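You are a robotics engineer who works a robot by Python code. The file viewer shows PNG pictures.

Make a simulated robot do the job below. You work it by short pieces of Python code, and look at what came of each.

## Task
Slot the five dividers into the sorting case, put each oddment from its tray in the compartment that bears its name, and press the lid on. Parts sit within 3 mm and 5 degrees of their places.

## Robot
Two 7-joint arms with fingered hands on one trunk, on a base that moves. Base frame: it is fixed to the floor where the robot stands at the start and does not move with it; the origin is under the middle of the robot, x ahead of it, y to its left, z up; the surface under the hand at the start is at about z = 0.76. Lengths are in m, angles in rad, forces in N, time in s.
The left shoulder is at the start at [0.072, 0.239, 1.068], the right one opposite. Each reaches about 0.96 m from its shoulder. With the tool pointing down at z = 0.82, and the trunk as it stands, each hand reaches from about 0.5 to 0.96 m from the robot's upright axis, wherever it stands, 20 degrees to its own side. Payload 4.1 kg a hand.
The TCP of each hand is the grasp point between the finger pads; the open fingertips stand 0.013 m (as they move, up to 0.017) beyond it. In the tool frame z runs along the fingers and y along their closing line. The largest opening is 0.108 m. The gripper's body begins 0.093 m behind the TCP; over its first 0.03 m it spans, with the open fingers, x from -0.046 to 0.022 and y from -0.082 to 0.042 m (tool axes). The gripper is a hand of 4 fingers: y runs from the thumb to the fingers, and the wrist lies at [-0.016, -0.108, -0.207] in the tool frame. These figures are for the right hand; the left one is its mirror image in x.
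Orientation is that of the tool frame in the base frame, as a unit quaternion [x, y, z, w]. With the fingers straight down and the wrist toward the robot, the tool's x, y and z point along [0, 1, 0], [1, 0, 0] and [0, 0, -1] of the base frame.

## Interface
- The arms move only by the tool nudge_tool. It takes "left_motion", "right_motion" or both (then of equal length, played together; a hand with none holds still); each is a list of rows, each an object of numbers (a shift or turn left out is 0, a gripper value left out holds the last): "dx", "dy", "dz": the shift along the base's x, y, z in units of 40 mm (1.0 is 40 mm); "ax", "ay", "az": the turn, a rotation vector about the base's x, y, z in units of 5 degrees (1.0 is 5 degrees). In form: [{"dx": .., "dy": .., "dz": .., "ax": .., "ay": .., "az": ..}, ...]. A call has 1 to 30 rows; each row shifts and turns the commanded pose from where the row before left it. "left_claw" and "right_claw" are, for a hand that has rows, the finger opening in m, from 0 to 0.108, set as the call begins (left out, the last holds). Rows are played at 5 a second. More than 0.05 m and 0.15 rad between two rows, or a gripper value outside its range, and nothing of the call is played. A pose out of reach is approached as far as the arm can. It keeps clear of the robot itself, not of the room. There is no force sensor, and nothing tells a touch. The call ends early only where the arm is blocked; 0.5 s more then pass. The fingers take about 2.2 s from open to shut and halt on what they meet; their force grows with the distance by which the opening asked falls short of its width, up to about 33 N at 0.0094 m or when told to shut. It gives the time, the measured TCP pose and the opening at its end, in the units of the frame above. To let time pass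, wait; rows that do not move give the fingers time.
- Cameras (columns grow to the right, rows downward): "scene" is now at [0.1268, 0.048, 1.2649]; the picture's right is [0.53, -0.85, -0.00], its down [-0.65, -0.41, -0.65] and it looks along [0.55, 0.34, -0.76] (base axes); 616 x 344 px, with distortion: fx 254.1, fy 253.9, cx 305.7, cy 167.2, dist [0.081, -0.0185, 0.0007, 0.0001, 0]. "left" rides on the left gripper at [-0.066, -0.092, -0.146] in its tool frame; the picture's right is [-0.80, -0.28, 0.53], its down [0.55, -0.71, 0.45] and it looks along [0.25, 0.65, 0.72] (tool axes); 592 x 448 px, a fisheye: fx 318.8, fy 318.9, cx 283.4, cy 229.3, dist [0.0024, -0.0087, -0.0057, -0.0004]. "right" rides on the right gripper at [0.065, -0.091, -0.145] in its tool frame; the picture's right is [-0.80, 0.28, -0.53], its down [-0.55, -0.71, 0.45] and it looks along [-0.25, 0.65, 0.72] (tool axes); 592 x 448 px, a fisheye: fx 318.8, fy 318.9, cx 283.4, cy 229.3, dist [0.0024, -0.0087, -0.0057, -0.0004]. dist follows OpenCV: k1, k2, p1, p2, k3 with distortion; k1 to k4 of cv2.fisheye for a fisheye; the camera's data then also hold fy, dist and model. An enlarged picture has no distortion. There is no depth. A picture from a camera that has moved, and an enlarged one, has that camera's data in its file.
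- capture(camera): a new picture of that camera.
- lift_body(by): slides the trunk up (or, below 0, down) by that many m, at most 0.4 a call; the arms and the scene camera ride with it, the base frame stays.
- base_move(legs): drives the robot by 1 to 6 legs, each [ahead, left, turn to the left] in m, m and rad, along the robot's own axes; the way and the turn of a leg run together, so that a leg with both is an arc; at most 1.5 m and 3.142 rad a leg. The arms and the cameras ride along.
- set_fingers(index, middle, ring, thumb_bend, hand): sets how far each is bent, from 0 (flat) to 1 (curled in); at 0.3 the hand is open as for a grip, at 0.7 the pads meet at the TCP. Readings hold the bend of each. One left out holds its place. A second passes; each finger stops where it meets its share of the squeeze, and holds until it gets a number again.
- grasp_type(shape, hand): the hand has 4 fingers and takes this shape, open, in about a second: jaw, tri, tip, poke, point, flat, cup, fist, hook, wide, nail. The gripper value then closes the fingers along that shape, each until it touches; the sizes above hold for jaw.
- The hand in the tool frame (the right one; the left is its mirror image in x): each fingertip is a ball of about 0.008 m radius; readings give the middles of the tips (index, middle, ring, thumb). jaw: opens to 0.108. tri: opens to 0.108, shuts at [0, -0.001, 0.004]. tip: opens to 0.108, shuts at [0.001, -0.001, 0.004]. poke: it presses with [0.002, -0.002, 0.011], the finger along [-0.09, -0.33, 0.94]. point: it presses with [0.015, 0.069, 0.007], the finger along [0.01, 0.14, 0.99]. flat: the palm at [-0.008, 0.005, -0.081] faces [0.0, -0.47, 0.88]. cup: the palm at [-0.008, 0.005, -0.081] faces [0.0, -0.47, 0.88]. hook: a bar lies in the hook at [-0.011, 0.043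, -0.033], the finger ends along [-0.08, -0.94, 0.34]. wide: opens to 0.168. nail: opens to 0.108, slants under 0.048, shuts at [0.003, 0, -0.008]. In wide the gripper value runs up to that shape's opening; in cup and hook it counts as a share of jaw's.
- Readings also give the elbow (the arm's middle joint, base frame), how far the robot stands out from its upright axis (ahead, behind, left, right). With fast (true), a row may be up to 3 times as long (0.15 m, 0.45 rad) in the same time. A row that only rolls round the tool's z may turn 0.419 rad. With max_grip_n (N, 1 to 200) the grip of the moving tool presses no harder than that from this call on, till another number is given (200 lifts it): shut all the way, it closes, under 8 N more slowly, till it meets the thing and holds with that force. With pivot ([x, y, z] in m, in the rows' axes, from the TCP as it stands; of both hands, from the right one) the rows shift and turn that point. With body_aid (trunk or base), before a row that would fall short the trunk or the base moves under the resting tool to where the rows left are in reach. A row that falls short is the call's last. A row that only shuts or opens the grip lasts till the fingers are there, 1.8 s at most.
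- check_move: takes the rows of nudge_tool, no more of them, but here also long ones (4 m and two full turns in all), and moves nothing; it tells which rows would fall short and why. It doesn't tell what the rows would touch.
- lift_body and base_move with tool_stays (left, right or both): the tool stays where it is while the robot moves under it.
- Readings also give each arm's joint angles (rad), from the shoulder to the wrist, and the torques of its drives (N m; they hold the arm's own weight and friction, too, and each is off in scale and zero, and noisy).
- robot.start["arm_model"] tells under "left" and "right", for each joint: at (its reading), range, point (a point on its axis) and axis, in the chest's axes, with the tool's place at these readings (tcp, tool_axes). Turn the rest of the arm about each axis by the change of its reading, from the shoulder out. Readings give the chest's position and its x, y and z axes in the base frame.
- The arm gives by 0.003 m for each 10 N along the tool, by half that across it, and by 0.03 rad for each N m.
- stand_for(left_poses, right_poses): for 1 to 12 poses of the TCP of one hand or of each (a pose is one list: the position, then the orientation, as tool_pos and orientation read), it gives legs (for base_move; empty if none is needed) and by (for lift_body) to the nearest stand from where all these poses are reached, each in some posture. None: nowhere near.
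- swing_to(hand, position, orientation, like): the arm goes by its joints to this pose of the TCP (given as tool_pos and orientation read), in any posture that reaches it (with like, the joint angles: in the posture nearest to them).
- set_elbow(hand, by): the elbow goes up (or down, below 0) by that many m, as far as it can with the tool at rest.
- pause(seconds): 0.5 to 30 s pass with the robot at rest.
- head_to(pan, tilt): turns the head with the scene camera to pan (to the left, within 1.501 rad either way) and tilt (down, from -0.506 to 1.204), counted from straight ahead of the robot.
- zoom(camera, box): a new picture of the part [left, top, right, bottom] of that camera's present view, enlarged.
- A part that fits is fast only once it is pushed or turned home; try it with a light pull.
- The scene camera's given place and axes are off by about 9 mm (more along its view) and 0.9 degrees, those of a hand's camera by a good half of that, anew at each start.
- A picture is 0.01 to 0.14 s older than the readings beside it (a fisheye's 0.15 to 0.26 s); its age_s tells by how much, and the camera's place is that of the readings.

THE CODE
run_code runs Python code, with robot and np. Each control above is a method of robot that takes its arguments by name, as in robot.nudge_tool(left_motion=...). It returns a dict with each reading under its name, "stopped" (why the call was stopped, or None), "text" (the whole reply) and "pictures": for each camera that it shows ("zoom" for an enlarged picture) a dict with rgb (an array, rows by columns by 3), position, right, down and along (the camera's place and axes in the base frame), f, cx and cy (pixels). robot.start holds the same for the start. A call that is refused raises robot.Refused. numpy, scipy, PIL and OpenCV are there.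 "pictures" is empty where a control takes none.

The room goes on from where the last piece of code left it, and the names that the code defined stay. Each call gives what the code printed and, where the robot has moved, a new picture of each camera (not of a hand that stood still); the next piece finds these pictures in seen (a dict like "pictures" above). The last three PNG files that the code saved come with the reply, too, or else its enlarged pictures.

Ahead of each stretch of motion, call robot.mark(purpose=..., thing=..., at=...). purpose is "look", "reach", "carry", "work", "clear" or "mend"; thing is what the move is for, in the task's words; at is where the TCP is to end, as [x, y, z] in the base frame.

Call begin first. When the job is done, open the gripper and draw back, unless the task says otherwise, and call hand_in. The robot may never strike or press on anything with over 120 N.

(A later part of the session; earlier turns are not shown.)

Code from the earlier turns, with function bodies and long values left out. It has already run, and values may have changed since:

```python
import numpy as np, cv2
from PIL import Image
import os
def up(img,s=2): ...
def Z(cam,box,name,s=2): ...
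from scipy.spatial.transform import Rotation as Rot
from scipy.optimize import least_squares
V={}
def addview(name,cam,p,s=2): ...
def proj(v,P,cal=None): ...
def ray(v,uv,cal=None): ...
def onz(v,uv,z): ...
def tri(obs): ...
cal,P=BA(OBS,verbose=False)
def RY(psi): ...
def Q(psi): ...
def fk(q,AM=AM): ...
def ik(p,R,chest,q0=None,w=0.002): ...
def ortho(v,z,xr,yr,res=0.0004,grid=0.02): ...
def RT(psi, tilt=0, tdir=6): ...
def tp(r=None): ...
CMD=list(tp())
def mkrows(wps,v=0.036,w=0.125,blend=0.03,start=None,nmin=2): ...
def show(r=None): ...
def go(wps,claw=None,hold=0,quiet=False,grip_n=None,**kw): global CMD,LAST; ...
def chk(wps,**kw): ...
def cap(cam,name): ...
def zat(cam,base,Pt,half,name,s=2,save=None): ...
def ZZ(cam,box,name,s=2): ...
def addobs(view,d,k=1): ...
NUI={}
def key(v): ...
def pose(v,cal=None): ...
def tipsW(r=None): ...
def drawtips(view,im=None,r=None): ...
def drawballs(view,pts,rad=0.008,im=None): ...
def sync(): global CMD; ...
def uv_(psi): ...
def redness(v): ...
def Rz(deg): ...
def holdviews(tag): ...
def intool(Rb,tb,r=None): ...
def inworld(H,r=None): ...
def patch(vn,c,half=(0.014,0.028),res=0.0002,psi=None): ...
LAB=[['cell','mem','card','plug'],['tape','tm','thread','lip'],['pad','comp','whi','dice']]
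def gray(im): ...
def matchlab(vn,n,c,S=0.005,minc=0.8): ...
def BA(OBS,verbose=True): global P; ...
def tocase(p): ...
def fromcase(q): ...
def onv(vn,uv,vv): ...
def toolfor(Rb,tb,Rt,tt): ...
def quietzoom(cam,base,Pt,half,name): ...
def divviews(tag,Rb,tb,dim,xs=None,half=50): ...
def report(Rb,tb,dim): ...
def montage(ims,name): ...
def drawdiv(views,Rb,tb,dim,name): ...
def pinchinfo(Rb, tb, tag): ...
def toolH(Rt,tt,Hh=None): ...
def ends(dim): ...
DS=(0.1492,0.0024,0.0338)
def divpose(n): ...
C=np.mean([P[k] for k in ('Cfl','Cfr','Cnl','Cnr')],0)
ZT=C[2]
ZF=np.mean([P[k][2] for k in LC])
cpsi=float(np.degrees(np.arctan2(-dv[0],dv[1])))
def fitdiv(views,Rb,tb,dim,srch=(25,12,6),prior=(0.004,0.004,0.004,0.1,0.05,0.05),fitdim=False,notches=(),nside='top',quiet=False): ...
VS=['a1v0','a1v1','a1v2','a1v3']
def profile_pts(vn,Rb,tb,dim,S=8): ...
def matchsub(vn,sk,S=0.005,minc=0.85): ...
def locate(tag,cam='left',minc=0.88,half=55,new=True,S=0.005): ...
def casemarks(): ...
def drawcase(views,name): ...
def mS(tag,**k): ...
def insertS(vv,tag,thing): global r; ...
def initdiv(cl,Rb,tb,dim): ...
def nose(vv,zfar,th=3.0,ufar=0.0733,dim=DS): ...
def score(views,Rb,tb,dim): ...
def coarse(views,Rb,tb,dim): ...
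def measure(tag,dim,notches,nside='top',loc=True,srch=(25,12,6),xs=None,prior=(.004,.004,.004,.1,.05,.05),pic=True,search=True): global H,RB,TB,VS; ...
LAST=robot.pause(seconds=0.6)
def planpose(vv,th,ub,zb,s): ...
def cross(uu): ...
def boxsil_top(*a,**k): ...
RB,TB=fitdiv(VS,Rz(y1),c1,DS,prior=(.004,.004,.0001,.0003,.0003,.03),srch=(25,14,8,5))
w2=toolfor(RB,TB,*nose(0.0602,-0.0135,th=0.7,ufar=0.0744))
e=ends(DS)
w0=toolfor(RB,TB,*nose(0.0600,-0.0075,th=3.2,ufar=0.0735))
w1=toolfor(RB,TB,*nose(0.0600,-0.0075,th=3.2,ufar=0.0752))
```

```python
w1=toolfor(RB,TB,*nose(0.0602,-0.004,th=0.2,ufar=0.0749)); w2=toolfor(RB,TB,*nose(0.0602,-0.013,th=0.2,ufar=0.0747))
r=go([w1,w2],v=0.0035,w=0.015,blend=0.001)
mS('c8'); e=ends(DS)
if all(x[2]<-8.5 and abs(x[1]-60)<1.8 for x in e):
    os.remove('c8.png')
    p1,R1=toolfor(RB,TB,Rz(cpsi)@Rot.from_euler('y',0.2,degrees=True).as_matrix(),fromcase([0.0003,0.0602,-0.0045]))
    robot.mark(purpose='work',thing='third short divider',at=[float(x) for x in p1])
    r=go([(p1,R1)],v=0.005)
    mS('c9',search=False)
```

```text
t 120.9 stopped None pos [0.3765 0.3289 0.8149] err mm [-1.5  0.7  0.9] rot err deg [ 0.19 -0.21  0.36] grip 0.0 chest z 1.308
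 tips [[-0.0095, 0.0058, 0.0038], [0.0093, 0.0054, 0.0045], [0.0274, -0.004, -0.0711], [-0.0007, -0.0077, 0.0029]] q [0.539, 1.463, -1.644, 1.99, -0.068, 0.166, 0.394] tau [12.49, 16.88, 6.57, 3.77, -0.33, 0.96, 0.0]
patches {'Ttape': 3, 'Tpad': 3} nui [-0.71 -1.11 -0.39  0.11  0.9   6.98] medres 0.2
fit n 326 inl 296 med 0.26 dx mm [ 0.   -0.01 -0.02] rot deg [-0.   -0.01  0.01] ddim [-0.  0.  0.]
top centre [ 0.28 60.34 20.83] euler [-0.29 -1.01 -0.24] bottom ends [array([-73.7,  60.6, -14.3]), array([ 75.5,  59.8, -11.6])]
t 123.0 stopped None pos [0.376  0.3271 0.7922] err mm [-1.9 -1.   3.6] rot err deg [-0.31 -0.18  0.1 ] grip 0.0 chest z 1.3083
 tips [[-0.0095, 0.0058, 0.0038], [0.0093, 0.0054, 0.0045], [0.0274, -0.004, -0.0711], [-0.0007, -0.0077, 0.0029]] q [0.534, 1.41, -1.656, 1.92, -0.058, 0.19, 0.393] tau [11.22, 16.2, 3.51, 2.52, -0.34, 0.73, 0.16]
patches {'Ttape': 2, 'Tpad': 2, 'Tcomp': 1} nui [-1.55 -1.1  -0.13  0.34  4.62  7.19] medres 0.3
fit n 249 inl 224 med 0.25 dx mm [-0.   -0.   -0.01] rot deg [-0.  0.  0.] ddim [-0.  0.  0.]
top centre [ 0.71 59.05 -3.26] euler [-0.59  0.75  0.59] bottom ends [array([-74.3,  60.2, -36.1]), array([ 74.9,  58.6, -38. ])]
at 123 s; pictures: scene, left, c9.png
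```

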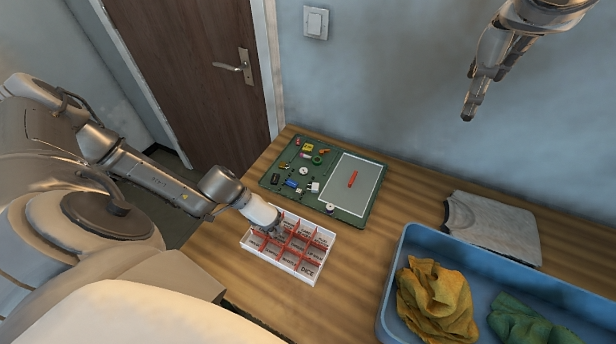

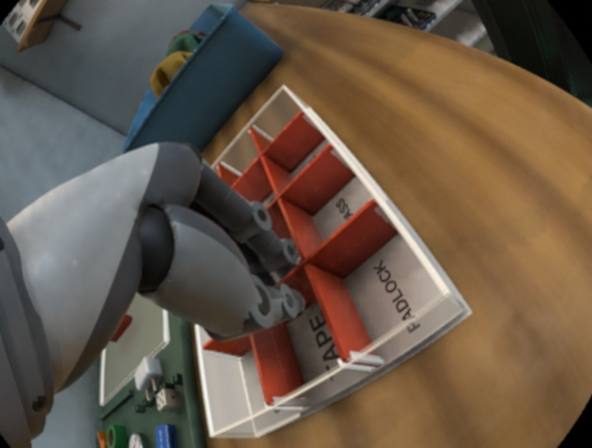

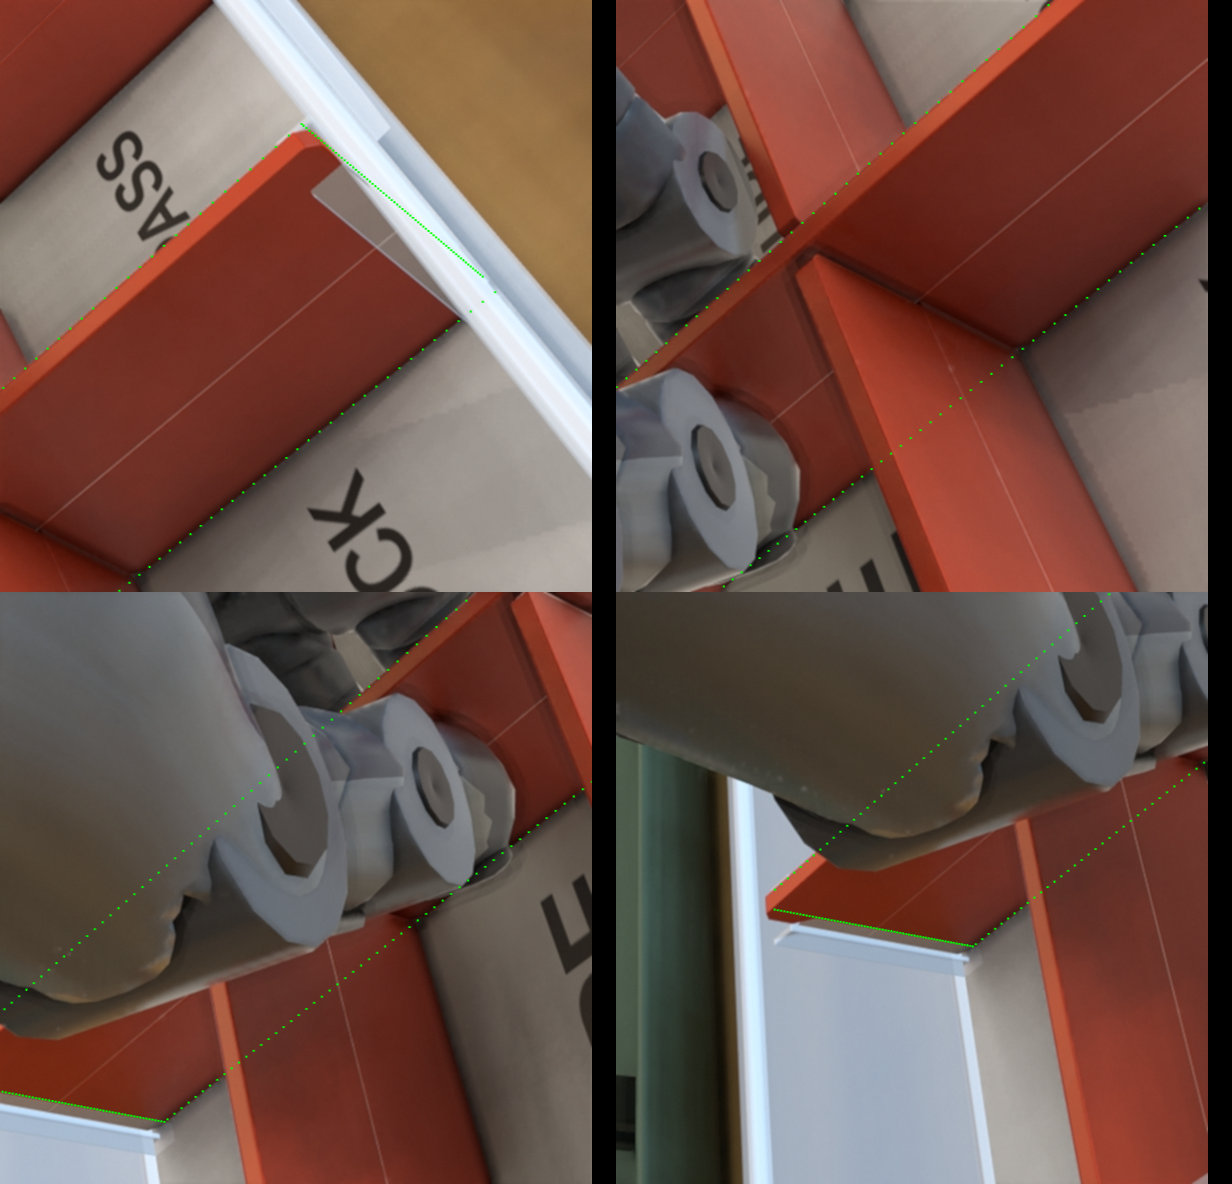

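```python
def mview(view,d):
    im=V[view]['rgb']; return im
montage([V[k]['rgb'] for k in ('c1cell','c1pad','c1card','c1mem')],'t1.png')
montage([V[k]['rgb'] for k in ('b1whi','b1lip','b1plug','b1handle')],'t2.png')
```

```text
at 123 s; pictures: t1.png, t2.png
```

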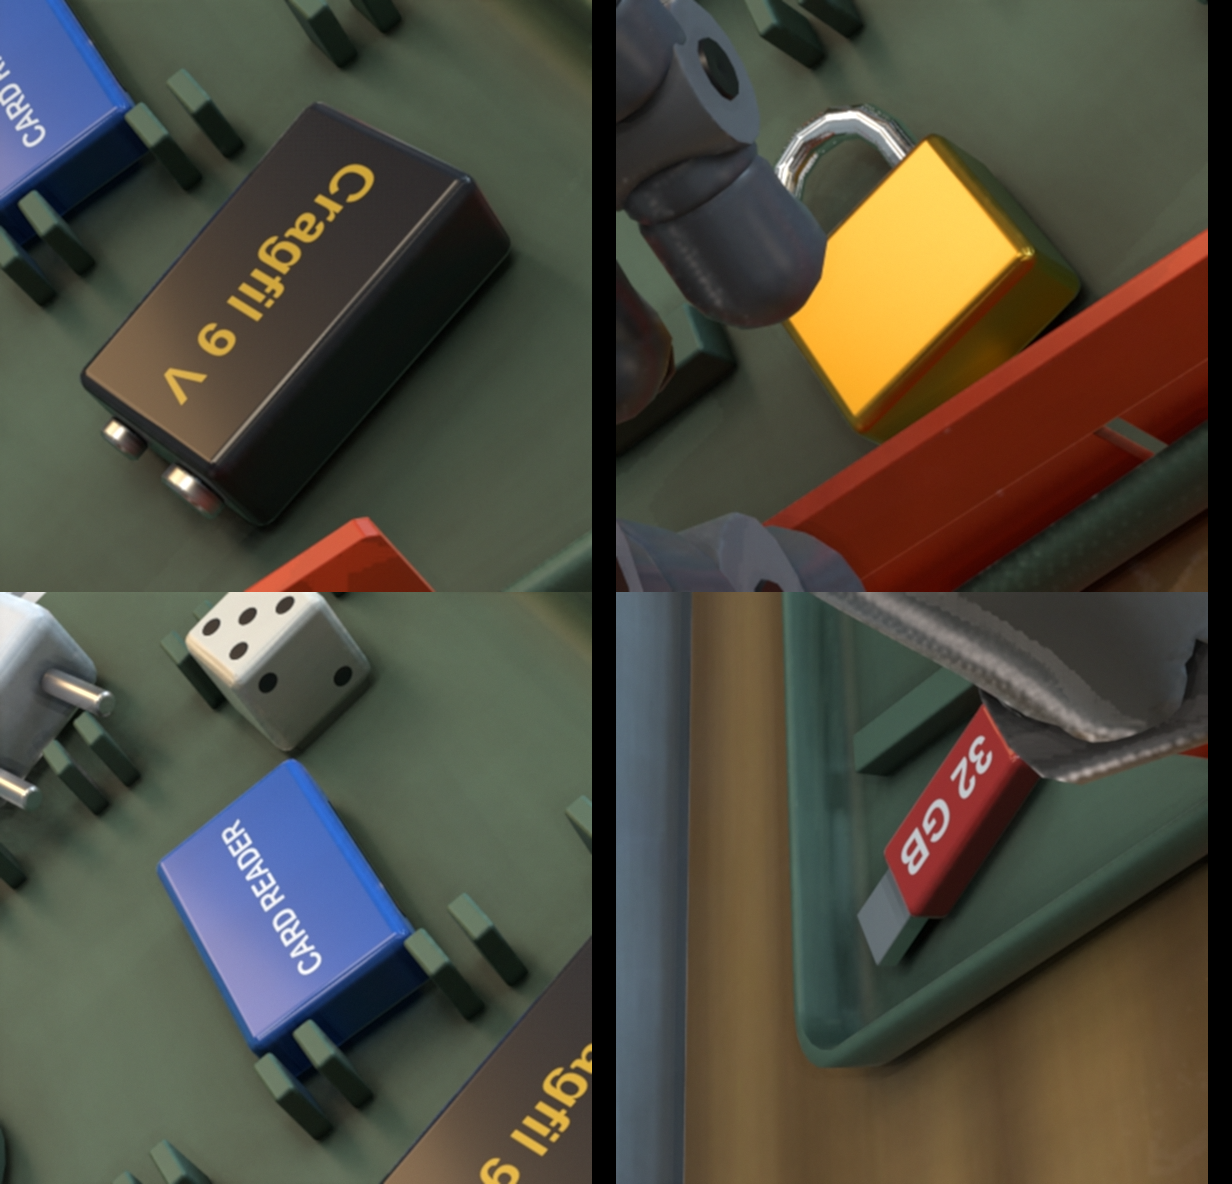

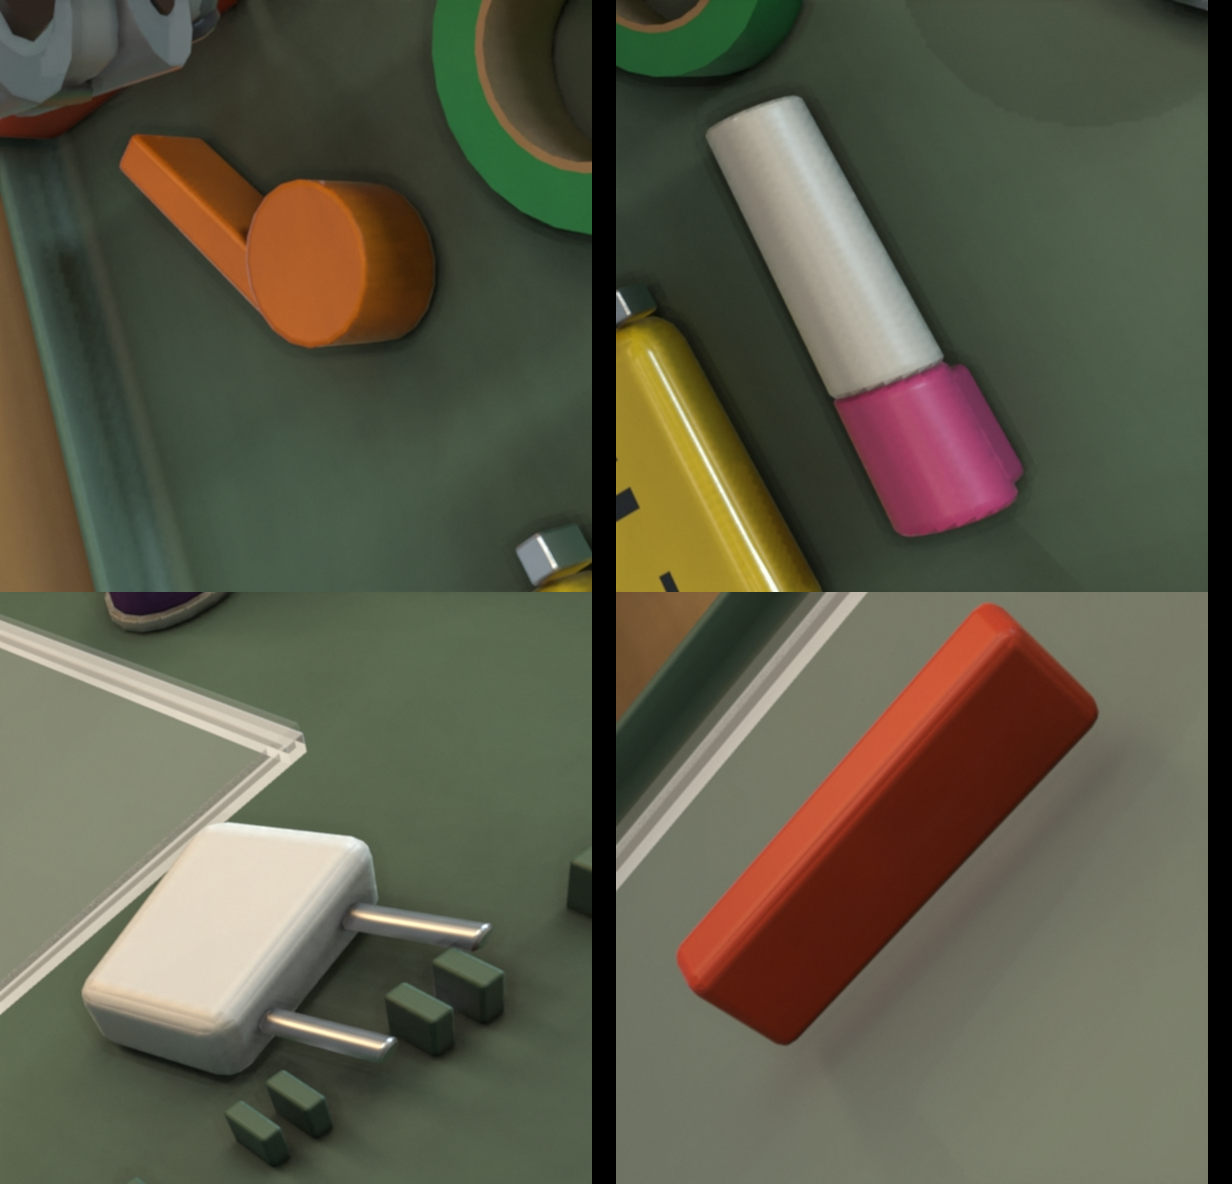

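```python
def k2(u,dx=0,dy=0): return ((u[0]-dx+.5)*2-.5,(u[1]-dy+.5)*2-.5)
IO={'cell_nr':{'c1cell':k2((316,103)),'d':(604,855)},'cell_nl':{'c1cell':k2((471,178)),'d':(553,917)},
'cell_fl':{'c1cell':k2((215,474)),'d':(440,828),'a':(303,515)},'cell_fr':{'c1cell':k2((82,376)),'d':(490,772),'a':(392,524)},
'pad_nr':{'c1pad':k2((930,138),616),'d':(428,703),'a':(460,447)},'pad_nl':{'c1pad':k2((1032,255),616),'d':(382,752),'a':(376,436)},'pad_fl':{'c1pad':k2((860,428),616),'d':(330,706),'a':(409,380)},'pad_fr':{'d':(377,656),'a':(488,391)},
'card_nr':{'c1card':k2((292,759),0,592),'d':(772,683),'b':(607,267)},'card_nl':{'c1card':k2((410,930),0,592),'d':(645,760),'b':(470,212)},'card_fl':{'c1card':k2((257,1045),0,592),'d':(602,700),'b':(520,164)},'card_fr':{'c1card':k2((158,865),0,592),'d':(727,626),'b':(657,217)},
'mem_fr':{'c1mem':k2((884,852),616,592),'d':(172,442),'a':(690,121)},'mem_fl':{'c1mem':k2((912,915),616,592),'d':(162,472),'a':(636,119)},'mem_nl':{'d':(218,497),'a':(628,186),'f':(311,263)},'mem_nr':{'d':(236,465),'a':(683,190),'f':(363,276)},
'mem_tip':{'c1mem':k2((869,940),616,592),'a':(667,103),'d':(148,454)},
'whi_c':{'b1whi':k2((306,263)),'d':(440,285),'f':(596,403),'a':(990,257)},'whi_tip':{'b1whi':k2((129,150)),'d':(465,210),'a':(1110,240)},
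'lip_w':{'b1lip':k2((757,113),616),'d':(461,408),'a':(843,348),'f':(463,434)},'lip_p':{'b1lip':k2((960,515),616),'d':(360,487),'a':(695,307),'f':(335,371)},
'plug_nr':{'b1plug':k2((205,825),0,592),'p2':(278,455),'d':(968,447)},'plug_nl':{'b1plug':k2((365,840),0,592),'p2':(180,540),'d':(918,507)},'plug_fl':{'b1plug':k2((222,1030),0,592),'p2':(68,457),'d':(808,457)},'plug_fr':{'b1plug':k2((84,995),0,592),'p2':(157,364),'d':(858,399)},
'pin_n':{'b1plug':k2((485,935),0,592),'p2':(103,630),'d':(860,555)},'pin_f':{'b1plug':k2((390,1047),0,592),'p2':(40,564),'d':(800,527)},
'tm_fr':{'d':(322,342),'a':(876,187),'f':(526,334)},'tm_fl':{'d':(254,408),'a':(765,167),'f':(428,285)},'tm_nl':{'d':(312,455),'a':(718,232),'f':(376,319)},'tm_nr':{'d':(377,390),'a':(838,255),'f':(478,368)},
'h_n':{'b1handle':k2((998,620),616,592),'e':(298,680),'f':(796,720),'c':(606,297)},'h_f':{'b1handle':k2((687,968),616,592),'e':(194,630),'f':(873,624),'c':(657,203)}}
IP={n:tri(o) for n,o in IO.items()}
for n,q_ in IP.items(): print(n,q_,'res %.0f'%max(np.abs(proj(v,q_)[0]-uv).max() for v,uv in IO[n].items()))
for n in ('cell','pad','card','mem','plug','tm'):
    Q4={k:IP[n+'_'+k] for k in ('nr','nl','fl','fr')}; c_=np.mean(list(Q4.values()),0)
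    a_=(Q4['fl']+Q4['fr']-Q4['nl']-Q4['nr'])/2; b_=(Q4['fl']+Q4['nl']-Q4['fr']-Q4['nr'])/2
    print(n,c_,'len u %.1f yaw %.1f | len v %.1f yaw %.1f'%(np.linalg.norm(a_[:2])*1000,np.degrees(np.arctan2(a_[1],a_[0])),np.linalg.norm(b_[:2])*1000,np.degrees(np.arctan2(-b_[0],b_[1]))))
print({k:P[k] for k in ('spool','dice','compass','tape')})
```

```text
cell_nr [0.5376 0.434  0.7806] res 14
cell_nl [0.5292 0.4554 0.7796] res 6
cell_fl [0.5701 0.4721 0.7809] res 2
cell_fr [0.5785 0.45   0.7813] res 8
pad_nr [0.6151 0.4568 0.7775] res 5
pad_nl [0.6078 0.4782 0.7779] res 5
pad_fl [0.6341 0.4865 0.7775] res 19
pad_fr [0.6399 0.4643 0.7783] res 2
card_nr [0.5591 0.3691 0.7762] res 4
card_nl [0.5578 0.4105 0.7761] res 5
card_fl [0.5819 0.4113 0.7753] res 7
card_fr [0.5827 0.3693 0.7755] res 14
mem_fr [0.7879 0.4961 0.7744] res 6
mem_fl [0.7787 0.5084 0.7745] res 13
mem_nl [0.7492 0.4912 0.7734] res 3
mem_nr [0.7599 0.4793 0.7711] res 2
mem_tip [0.7942 0.5088 0.7724] res 10
whi_c [0.765  0.3763 0.7815] res 11
whi_tip [0.7917 0.3521 0.7811] res 11
lip_w [0.7151 0.3951 0.7736] res 14
lip_p [0.7107 0.442  0.7731] res 33
plug_nr [0.5888 0.2882 0.7817] res 23
plug_nl [0.5804 0.309  0.7831] res 14
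plug_fl [0.6106 0.3226 0.783 ] res 3
plug_fr [0.6197 0.3012 0.7822] res 6
pin_n [0.5794 0.3286 0.7747] res 9
pin_f [0.5971 0.336  0.7755] res 4
tm_fr [0.7811 0.4244 0.7774] res 5
tm_fl [0.7727 0.46   0.778 ] res 4
tm_nl [0.7368 0.4512 0.7786] res 6
tm_nr [0.7476 0.4174 0.7757] res 5
h_n [0.6669 0.2032 0.7956] res 15
h_f [0.7326 0.2104 0.7963] res 18
cell [0.5538 0.4529 0.7806] len u 44.0 yaw 21.8 | len v 23.3 yaw 21.0
pad [0.6242 0.4715 0.7778] len u 26.7 yaw 17.2 | len v 22.7 yaw 16.8
card [0.5704 0.3901 0.7757] len u 23.9 yaw 1.2 | len v 41.7 yaw 1.4
mem [0.7689 0.4937 0.7734] len u 33.4 yaw 30.6 | len v 15.6 yaw 39.4
plug [0.5999 0.3053 0.7825] len u 33.3 yaw 23.5 | len v 22.8 yaw 22.5
tm [0.7596 0.4383 0.7774] len u 35.6 yaw 12.9 | len v 36.0 yaw 15.5
{'spool': array([0.5494, 0.2169, 0.7918]), 'dice': array([0.5533, 0.3462, 0.7824]), 'compass': array([0.6443, 0.3853, 0.7765]), 'tape': array([0.7168, 0.3679, 0.7823])}
at 123 s; pictures: none, as the robot has not moved
```

```python
def caseactual(tag):
    v=V[tag]; nu=NUI[key(v)]; t=pose(v)[1]; Rn=Rot.from_rotvec(nu[3:]).as_matrix(); q=C.copy(); q[2]=ZF
    c=(t-nu[:3])+Rn.T@(q-t); return c,cpsi-np.degrees(nu[5])
ca=[caseactual(t) for t in ('b9','b10','b11','b12','c3','c4','c5','c7','c8','c9')]
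for c_,a_ in ca: print(c_,round(a_,2))
CA=np.mean([c_ for c_,_ in ca[-6:]],0); CA[2]=ZT; PA=float(np.mean([a_ for _,a_ in ca[-6:]])); print(CA,PA)
CMD[0]=CMD[0]+np.array([-0.0018,-0.0004,0.001])
TRAYZ=0.7645
gs=np.array([0.5494,0.2169,0.7918-0.008+0.004]); Rg=RT(-84); gs[:2]+=(-0.0012*Rg[:,1])[:2]
robot.mark(purpose='clear',thing='third short divider',at=[float(x) for x in CMD[0]+[0,0,0.04]])
r=go([(CMD[0]+[0,0,0.003],None)],claw=0.04,nmin=1,hold=1,quiet=True)
wp=[(CMD[0]+[0,0,0.05],None),(gs+[-0.005,0.003,0.048],Rg),(gs,None)]
chk(wp)
robot.mark(purpose='reach',thing='thread',at=[float(x) for x in gs])
r=go(wp,v=0.028,blend=0.018)
def circ(c,rad,n=40): th=np.linspace(0,2*np.pi,n); return np.array(c)+rad*np.c_[np.cos(th),np.sin(th),0*th]
def rect(c,a,b,yaw):
    u_,v_=uv_(yaw); cs=[np.array(c)+su*a/2*u_+sv*b/2*v_ for su,sv in ((1,1),(1,-1),(-1,-1),(-1,1),(1,1))]
    return np.concatenate([np.linspace(cs[i],cs[i+1],6) for i in range(4)])
def look(tag,at,polys=(),half=55,tips=True,s=2,save=True):
    cap('left',tag); vn=quietzoom('left',tag,np.array(at),half,tag+'z'); im=up(V[vn]['rgb']).copy()
    for pl in polys: cv2.polylines(im,[np.round(proj(vn,pl)*16).astype(np.int32)],False,(0,255,255),1,cv2.LINE_AA,4)
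    if tips: im=drawballs(vn,[t for t,q in zip(tipsW(),LAST['left_fingertips']) if q[2]>-0.03],im=im)
    if save: Image.fromarray(cv2.resize(im,None,fx=0.75,fy=0.75,interpolation=cv2.INTER_AREA)).save(tag+'.png')
    return vn
look('sp1',gs,[circ(P['spool'],0.0145),circ(P['spool'],0.003)]);
```

```text
[0.3811 0.2669 0.765 ] 5.51
[0.3804 0.2678 0.7661] 5.45
[0.3812 0.2674 0.7656] 5.41
[0.3814 0.2674 0.7656] 5.48
[0.3828 0.2687 0.7669] 5.48
[0.3805 0.2698 0.7659] 5.44
[0.3811 0.2682 0.7658] 5.57
[0.381  0.2689 0.7673] 5.62
[0.3805 0.2678 0.7655] 5.35
[0.3819 0.2678 0.7656] 5.33
[0.3813 0.2685 0.8009] 5.465473850363374
11 every row is in reach
left fingertips at the last pose, as now bent (base frame): [[0.541, 0.198, 0.783], [0.56, 0.2, 0.785], [0.575, 0.228, 0.853], [0.548, 0.239, 0.786]]
t 127.5 stopped None pos [0.5482 0.2184 0.7871] err mm [-1.1  0.3 -0.7] rot err deg [0.1  0.23 0.42] grip 0.0381 chest z 1.3062
 tips [[-0.0102, 0.027, 0.0052], [0.0093, 0.0268, 0.0038], [0.0263, -0.0077, -0.0601], [0.002, -0.0293, 0.0032]] q [1.227, 0.932, -2.204, 1.541, 0.159, 0.304, 0.864] tau [28.23, 9.8, 6.95, 0.07, -0.13, 0.87, -0.07]
at 127 s; pictures: scene, left, sp1.png
```

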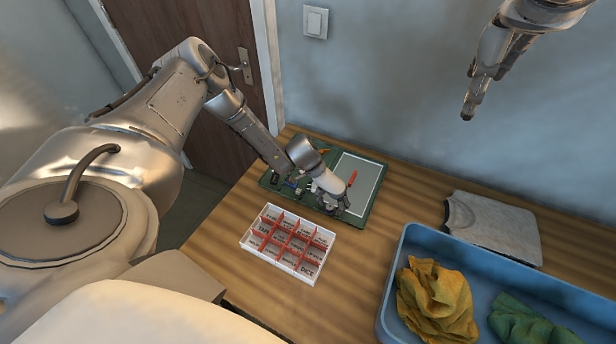

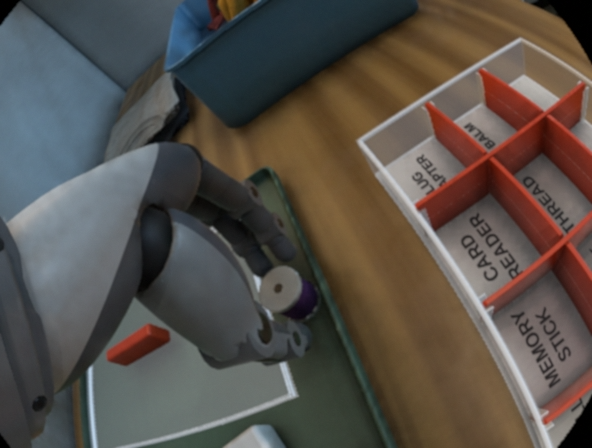

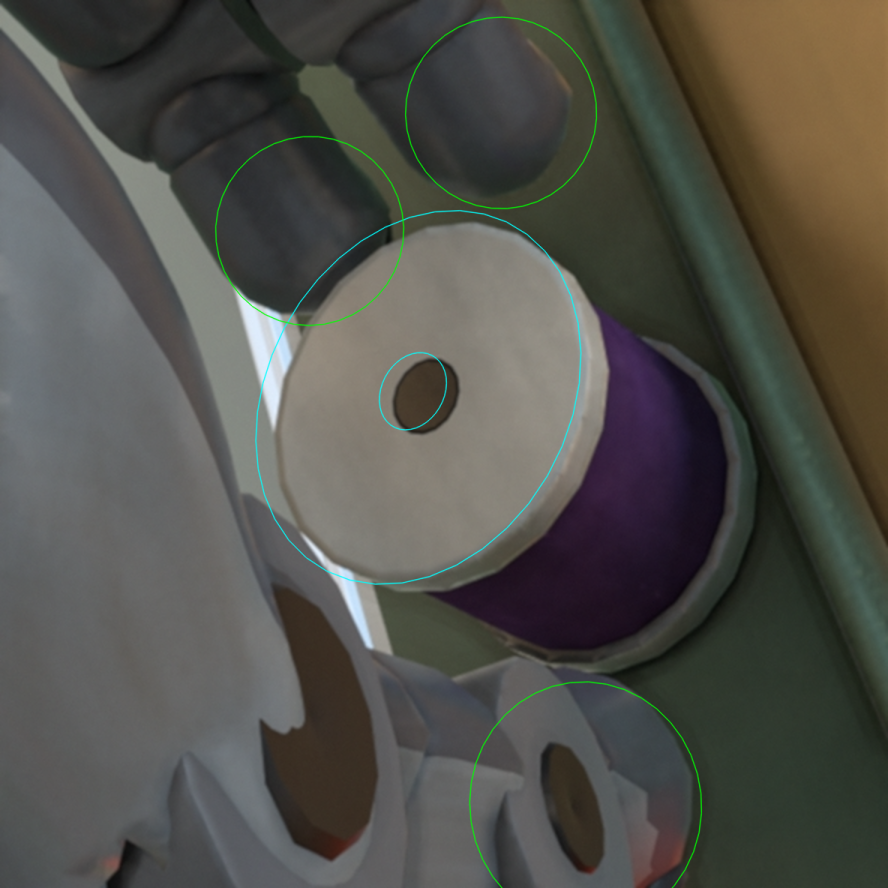

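```python
CELL={n:((1-i)*0.0505,(1.5-j)*0.0603) for i in range(3) for j,n in enumerate(LAB[i])}
def cellw(n,du=0,dv=0):
    a,b=uv_(PA); return CA+(CELL[n][0]+du)*a+(CELL[n][1]+dv)*b
def cellbounds(n):
    u0,v0=CELL[n]; ue=[-0.075,-0.025,0.025,0.075]; ve=[-0.12,-0.06,0,0.06,0.12]
    i=int(np.searchsorted(ue,u0)); j=int(np.searchsorted(ve,v0))
    f=lambda e,k,s:(e[k],0.0) if k in (0,len(e)-1) else (e[k]+s*0.0012,-0.0022)
    return f(ue,i-1,1),f(ue,i,-1),f(ve,j-1,1),f(ve,j,-1)
def lowz(n,pxy,R,tips,openby=0.007,rad=0.0083,sl=np.radians(33),margin=0.0012):
    a,b=uv_(PA); zz=[]
    for t in tips:
        t=np.array(t,float)
        if t[2]<-0.03: continue
        for ob in (0,openby/2):
            t2=t+np.array([0,np.sign(t[1])*ob,0]); w=R@t2; q=np.r_[pxy[:2],0]+w-np.r_[CA[:2],0]; uu,vv=q@a,q@b; out=R[:,1]*np.sign(t[1])
            B=cellbounds(n)
            for d_,top,nr in ((uu-B[0][0],B[0][1],-a),(B[1][0]-uu,B[1][1],a),(vv-B[2][0],B[2][1],-b),(B[3][0]-vv,B[3][1],b)):
                s=np.arctan(max(np.tan(sl)*(out@nr),0.12)); d_-=0.001
                h=rad if d_<=0 else np.sqrt(rad**2-d_**2) if d_<rad*np.cos(s) else (rad-d_*np.cos(s))/np.sin(s)
                zz.append(ZT+top+h-w[2])
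    return max(zz)+margin
def carry(thing,n,psi,off,lift=0.062,R=None,du=0,dv=0,v=0.03,openby=0.007,zrel=None,slow=False):
    """off: middle of the thing in the tool frame (x,y)"""
    R=RT(psi) if R is None else R
    pT=cellw(n,du,dv)-R@np.array([off[0],off[1],0]); pT[2]=zrel or lowz(n,pT,R,LAST['left_fingertips'],openby)
    top=max(CMD[0][2]+lift,pT[2]+0.025); up_=CMD[0].copy(); up_[2]=top
    wp=[(up_,None),(np.r_[pT[:2],top],R),(pT,None)]
    rows,_=mkrows(wp,v=v,blend=0.016); t=robot.check_move(left_motion=rows)['text']
    print('to',pT,len(rows),t.split('\n')[0])
    if 'every row' not in t: return None
    robot.mark(purpose='carry',thing=thing,at=[float(x) for x in pT])
    return go(wp,v=v,blend=0.016)
r=go([],claw=0.0,hold=5,grip_n=8)
t3=np.array(LAST['left_fingertips'])[[0,1,3]]
def circ3(t3):
    s=least_squares(lambda x:np.hypot(t3[:,0]-x[0],t3[:,1]-x[1])-x[2],[0,0,.02]); return s.x
c3=circ3(t3); print(c3)
if 0.02<LAST['left_grip_width']<0.03:
    r=carry('thread','thread',-84.5,c3[:2],lift=0.055)
    look('sp2',cellw('thread'),[rect(cellw('thread')-[0,0,.002],0.0476,0.0576,PA)],half=75)
```

```text
t 129.6 stopped None pos [0.548  0.2188 0.7873] err mm [-1.3  0.7 -0.5] rot err deg [0.11 0.12 0.42] grip 0.0175 chest z 1.3062
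 tips [[-0.0099, 0.0139, 0.004], [0.0096, 0.0166, 0.0042], [0.0269, -0.0062, -0.0691], [-0.0001, -0.0181, 0.0029]] q [1.227, 0.934, -2.203, 1.543, 0.159, 0.3, 0.862] tau [28.73, 8.8, 7.31, 0.63, -0.03, 0.95, 0.07]
[0.002  0.     0.0182]
at 130 s; pictures: scene, left
```

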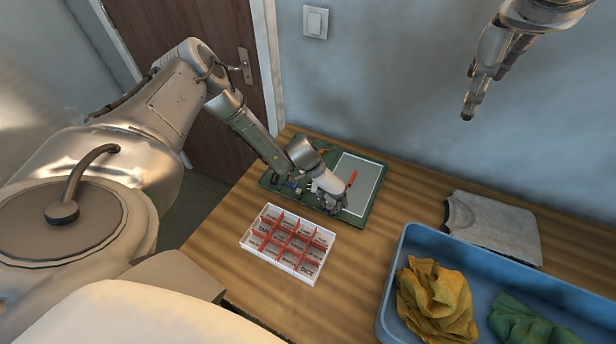

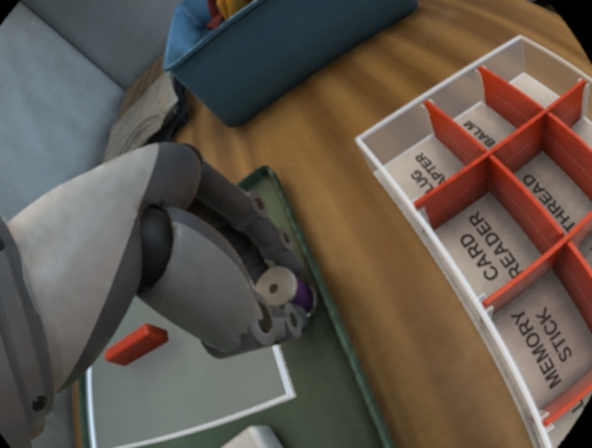

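```python
r=carry('thread','thread',-84.5,c3[:2]+np.array([0,-0.0005]),lift=0.055,openby=0.011)
look('sp2',cellw('thread'),[rect(cellw('thread')-[0,0,.002],0.0476,0.0576,PA)],half=75);
```

```text
to [0.3823 0.2379 0.8107] 11 every row is in reach
t 132.3 stopped None pos [0.3813 0.237  0.8115] err mm [-1.  -0.9  0.8] rot err deg [-0.13  0.34  0.12] grip 0.0185 chest z 1.3056
 tips [[-0.0099, 0.0139, 0.004], [0.0096, 0.0166, 0.0042], [0.0271, -0.0051, -0.0704], [0.0003, -0.0179, 0.0015]] q [1.049, 1.23, -2.136, 2.032, -0.059, 0.0, 0.789] tau [18.62, 10.81, 6.46, 3.71, -0.69, 0.88, -0.03]
at 132 s; pictures: scene, left, sp2.png
```

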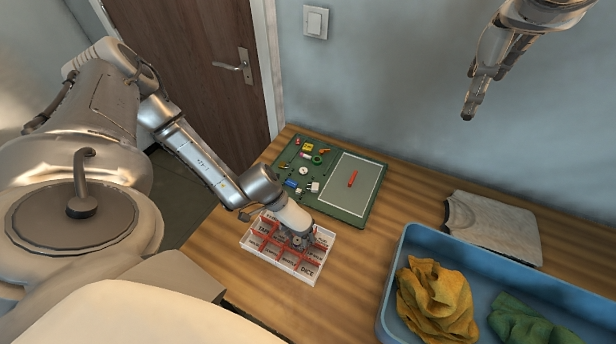

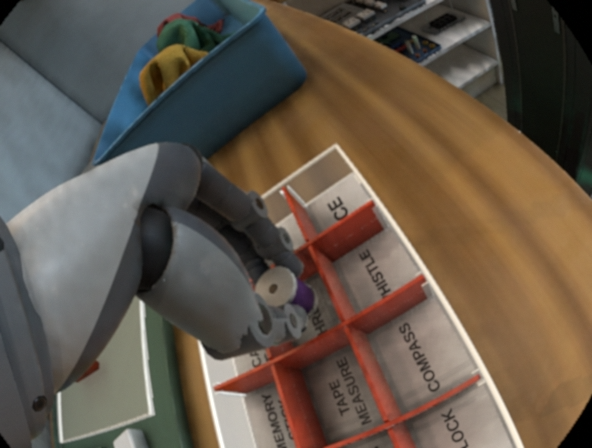

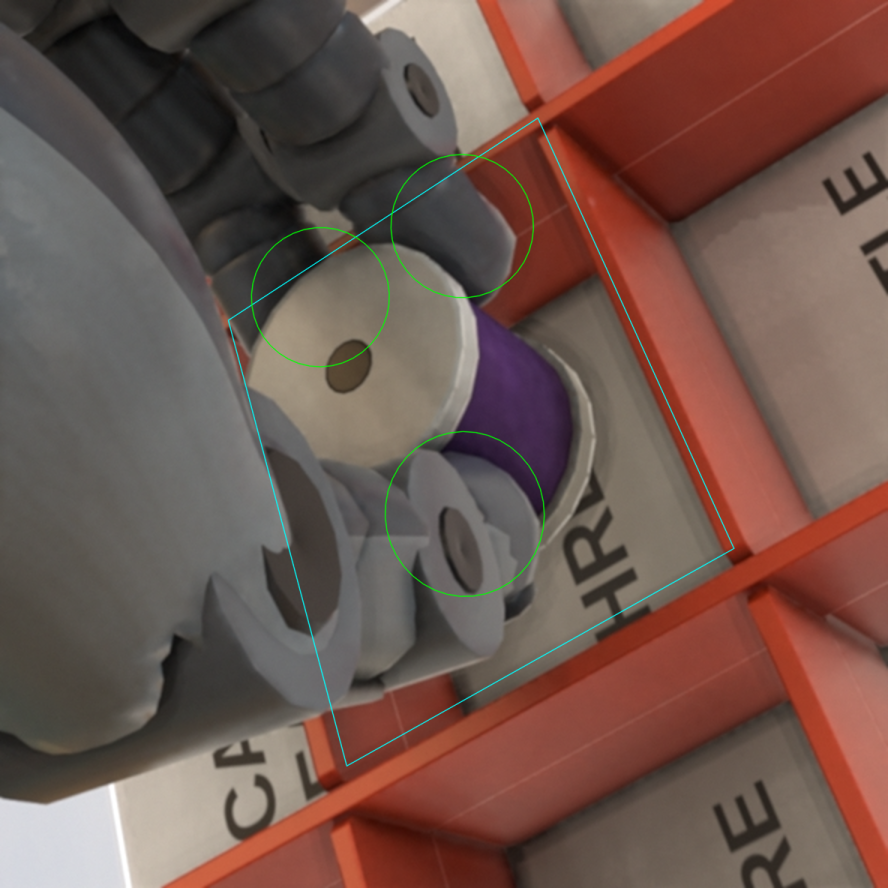

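```python
def release(thing,claw,down=0.0,rise=0.02,hold=2):
    global LAST,CMD
    robot.mark(purpose='clear',thing=thing,at=[float(x) for x in CMD[0]+[0,0,rise-down]])
    rows=[dict(dz=-down/0.04)]+[dict(dx=0.)]*hold+([dict(dz=rise*0.35/0.04),dict(dz=rise*0.65/0.04)] if rise else [])
    LAST=robot.nudge_tool(left_motion=rows,left_claw=claw); CMD=[CMD[0]+[0,0,rise-down],CMD[1]]
    if LAST['stopped']: print(LAST['text'])
    print('released, opening',LAST['left_grip_width'])
def reach(thing,g,Rg,claw,top=None,v=0.032):
    top=top or max(CMD[0][2]+0.004,0.832)
    wp=[(np.r_[g[:2],top],Rg),(g,None)]
    rows,_=mkrows(wp,v=v,blend=0.018); t=robot.check_move(left_motion=rows)['text']; print('to',g,len(rows),t.split('\n')[0])
    if 'every row' not in t: return None
    robot.mark(purpose='reach',thing=thing,at=[float(x) for x in g])
    rows,end=mkrows(wp,v=v,blend=0.018)
    return go(wp,v=v,blend=0.018,claw=claw)
def lowz(n,pxy,R,tips,openby=0.007,rad=0.0078,sl=np.radians(30),margin=0.0):
    a,b=uv_(PA); zz=[]
    for t in tips:
        t=np.array(t,float)
        if t[2]<-0.03: continue
        for ob in (0,openby/2):
            t2=t+np.array([0,np.sign(t[1])*ob,0]); w=R@t2; q=np.r_[pxy[:2],0]+w-np.r_[CA[:2],0]; uu,vv=q@a,q@b; out=R[:,1]*np.sign(t[1])
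            B=cellbounds(n)
            for d_,top,nr in ((uu-B[0][0],B[0][1],-a),(B[1][0]-uu,B[1][1],a),(vv-B[2][0],B[2][1],-b),(B[3][0]-vv,B[3][1],b)):
                s=np.arctan(max(np.tan(sl)*(out@nr),0.12)); d_-=0.0005
                h=rad if d_<=0 else np.sqrt(rad**2-d_**2) if d_<rad*np.cos(s) else (rad-d_*np.cos(s))/np.sin(s)
                zz.append(ZT+top+h-w[2])
    return max(zz)+margin
release('thread',0.030,down=0.003)
def casepic(tag):
    cap('left',tag); return tag
look('sp3',cellw('thread')-[0,0,.02],half=70,tips=False)
cc=np.array([0.5538,0.4529,0.781]); ub,vb=uv_(21.5); Rg=RT(21.5-90)
g=cc+0.002*ub+0.0005*vb+[0.001,0,0]; g[2]=0.781-0.0065+0.004
r=reach('9 V cell',g,Rg,0.033)
look('ce1',g,[rect(cc,0.045,0.025,21.5)]);
```

```text
released, opening 0.0307
to [0.5565 0.4541 0.7785] 13 every row is in reach
t 137.4 stopped None pos [0.5561 0.4547 0.7789] err mm [-0.4  0.6  0.4] rot err deg [ 0.04 -0.23  0.4 ] grip 0.0344 chest z 1.3056
 tips [[-0.0087, 0.0231, 0.004], [0.009, 0.0242, 0.004], [0.0274, -0.0084, -0.0602], [0.0014, -0.0249, 0.0027]] q [1.012, 1.166, -2.117, 1.211, 0.227, 0.63, 0.791] tau [25.02, 14.03, 6.15, -2.21, 0.38, 0.92, 0.06]
at 137 s; pictures: scene, left, sp3.png, ce1.png
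```

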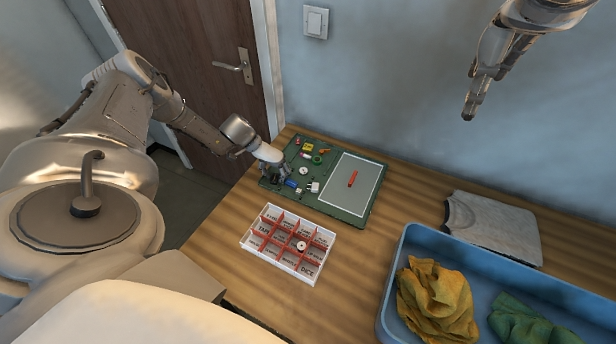

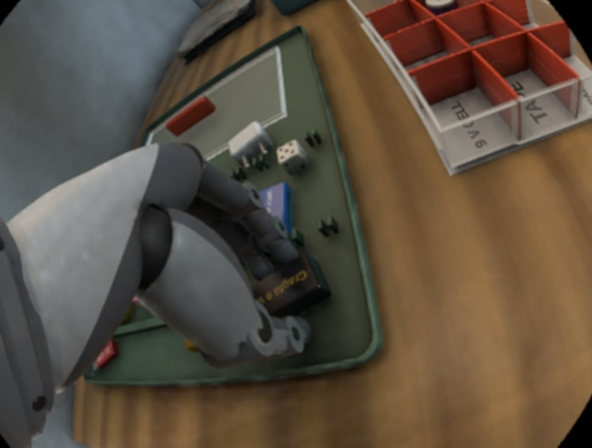

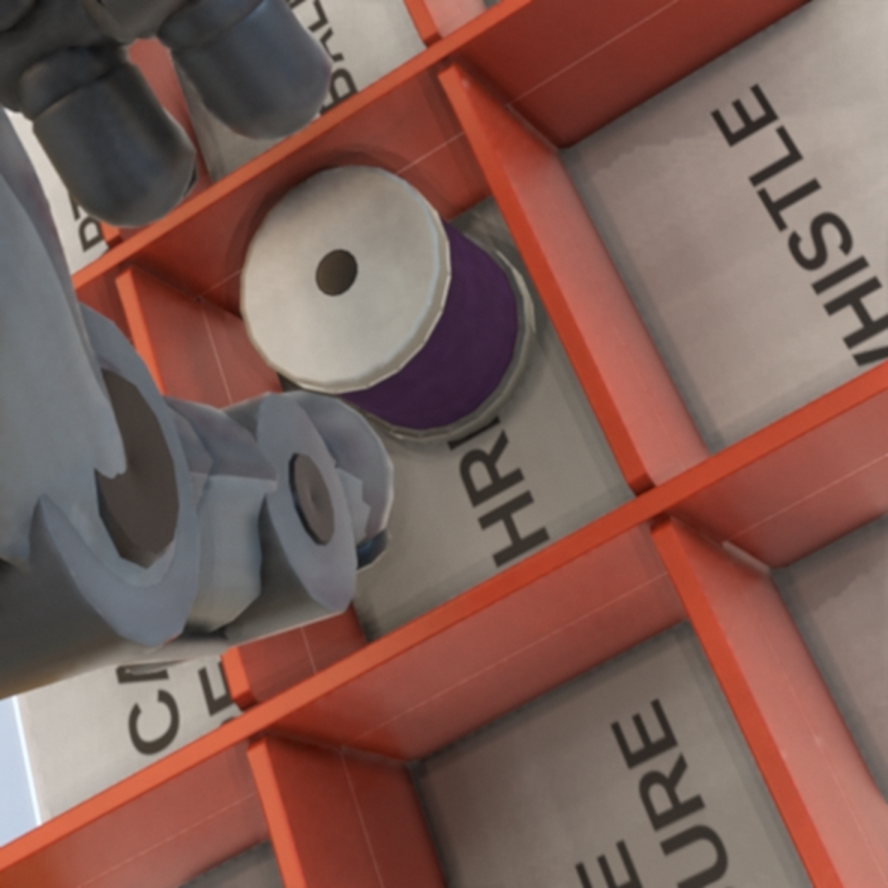

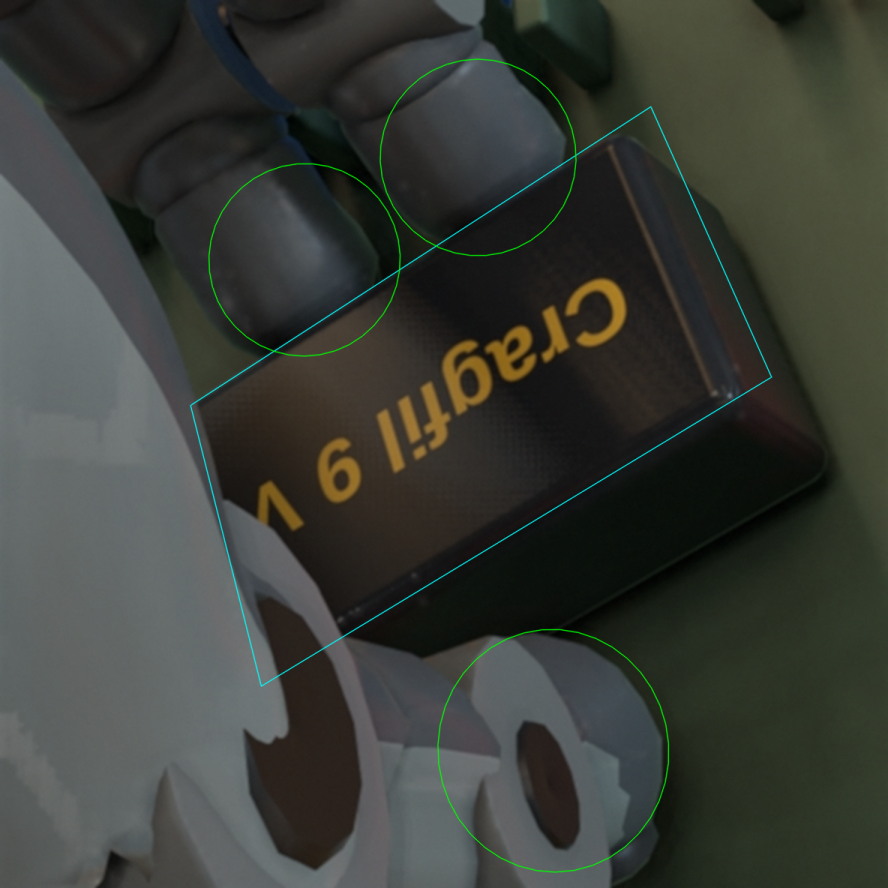

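```python
def midy():
    t=np.array(LAST['left_fingertips']); return ((t[0,1]+t[1,1])/2+t[3,1])/2
def cellrect(n):
    B=cellbounds(n); a,b=uv_(PA); c=CA+(B[0][0]+B[1][0])/2*a+(B[2][0]+B[3][0])/2*b
    return rect(c-[0,0,.002],B[1][0]-B[0][0],B[3][0]-B[2][0],PA)
def heldrect(off,a,b,ztop,yaw=0):
    p,R=tp(); return np.array([p+R@q for q in rect([off[0],off[1],ztop],a,b,yaw)])
r=go([],claw=0.0,hold=4,grip_n=12)
if 0.017<LAST['left_grip_width']<0.028:
    off=(0.0002,midy())
    r=carry('9 V cell','cell',PA,off,lift=0.058,du=0.0003)
    look('ce2',cellw('cell'),[cellrect('cell'),heldrect((off[0]-.0015,off[1]),0.045,0.025,-0.002)],half=75);
```

```text
t 139.1 stopped None pos [0.5556 0.4542 0.7787] err mm [-0.9  0.1  0.2] rot err deg [ 0.04 -0.23  0.4 ] grip 0.0221 chest z 1.3056
 tips [[-0.0109, 0.0167, 0.004], [0.01, 0.0174, 0.0041], [0.0272, -0.0072, -0.0681], [0.0012, -0.02, 0.0031]] q [1.012, 1.166, -2.117, 1.213, 0.225, 0.628, 0.789] tau [24.37, 13.78, 6.14, -1.96, 0.43, 0.98, 0.11]
to [0.4247 0.3634 0.8127] 16 every row is in reach
t 142.8 stopped None pos [0.4254 0.3628 0.8135] err mm [ 0.7 -0.6  0.8] rot err deg [-0.02  0.32  0.29] grip 0.0223 chest z 1.3068
 tips [[-0.0088, 0.0154, 0.0041], [0.01, 0.0174, 0.0041], [0.0268, -0.0041, -0.0711], [0.0008, -0.0209, 0.0023]] q [0.087, 1.257, -1.058, 2.162, -0.093, -0.935, 1.576] tau [9.2, 15.94, 8.29, 5.78, -1.49, 0.2, 0.08]
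at 143 s; pictures: scene, left, ce2.png
```

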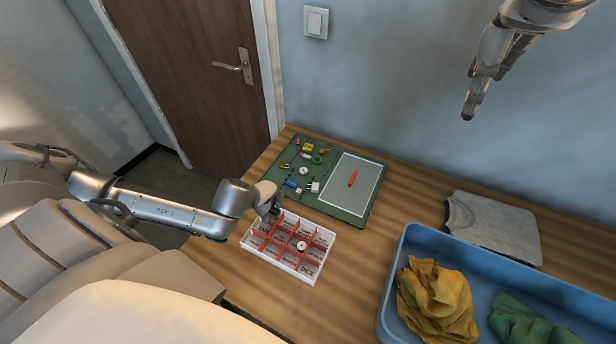

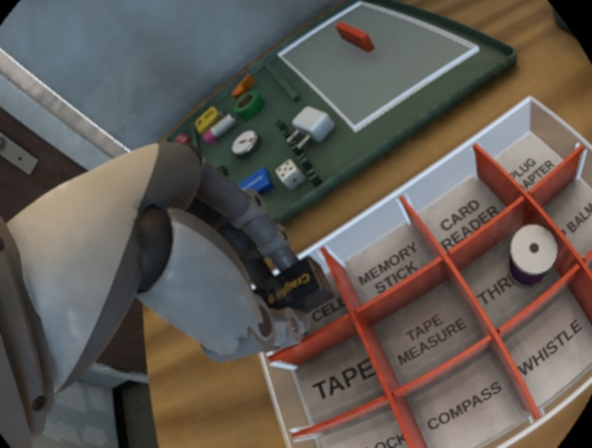

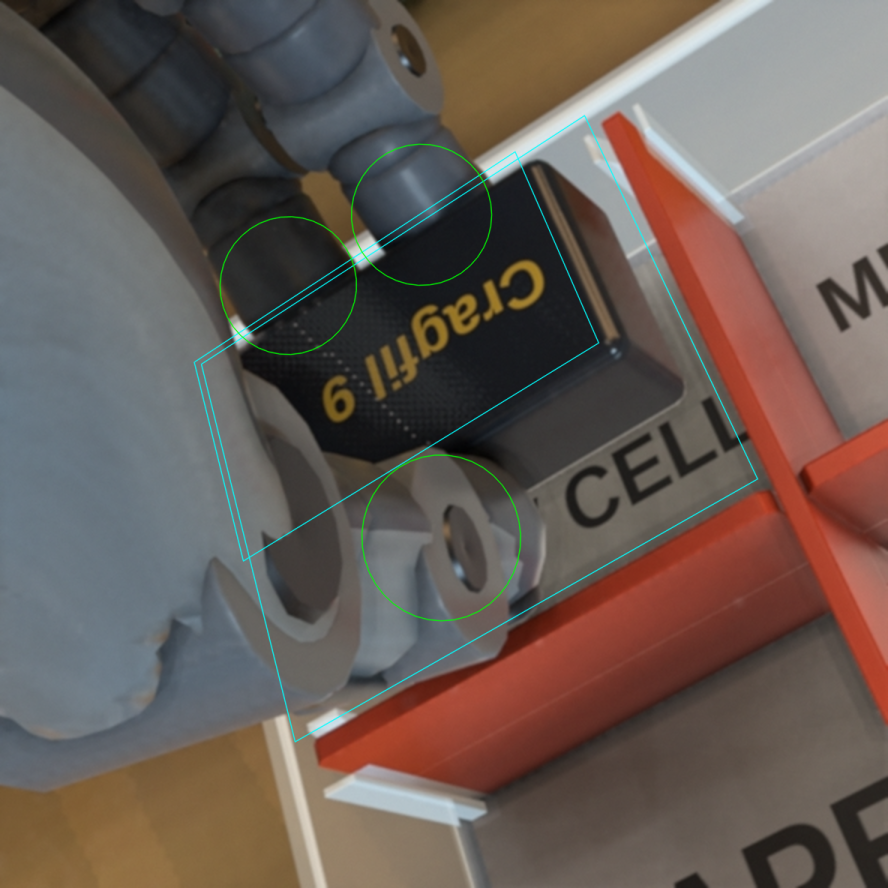

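```python
release('9 V cell',0.031,down=0.001)
look('ce3',cellw('cell')-[0,0,.02],half=70,tips=False)
cc=np.array([0.6242,0.4715,0.778]); ub,vb=uv_(17); Rg=RT(17)
g=cc-0.0003*vb; g[2]=0.7772
r=reach('padlock',g,Rg,0.036)
look('pa1',g,[rect(cc,0.028,0.024,17)]);
```

```text
released, opening 0.0315
to [0.6243 0.4712 0.7772] 11 every row is in reach
t 147.0 stopped None pos [0.624  0.4707 0.777 ] err mm [-0.3 -0.5 -0.2] rot err deg [ 0.07  0.09 -0.01] grip 0.0362 chest z 1.308
 tips [[-0.009, 0.025, 0.0041], [0.0101, 0.0259, 0.0039], [0.0271, -0.0081, -0.0604], [0.0017, -0.0259, 0.0024]] q [0.435, 1.056, -1.035, 1.517, 0.323, -0.728, 1.363] tau [19.32, 16.1, 10.8, 2.83, -1.21, 0.32, 0.02]
at 147 s; pictures: scene, left, ce3.png, pa1.png
```

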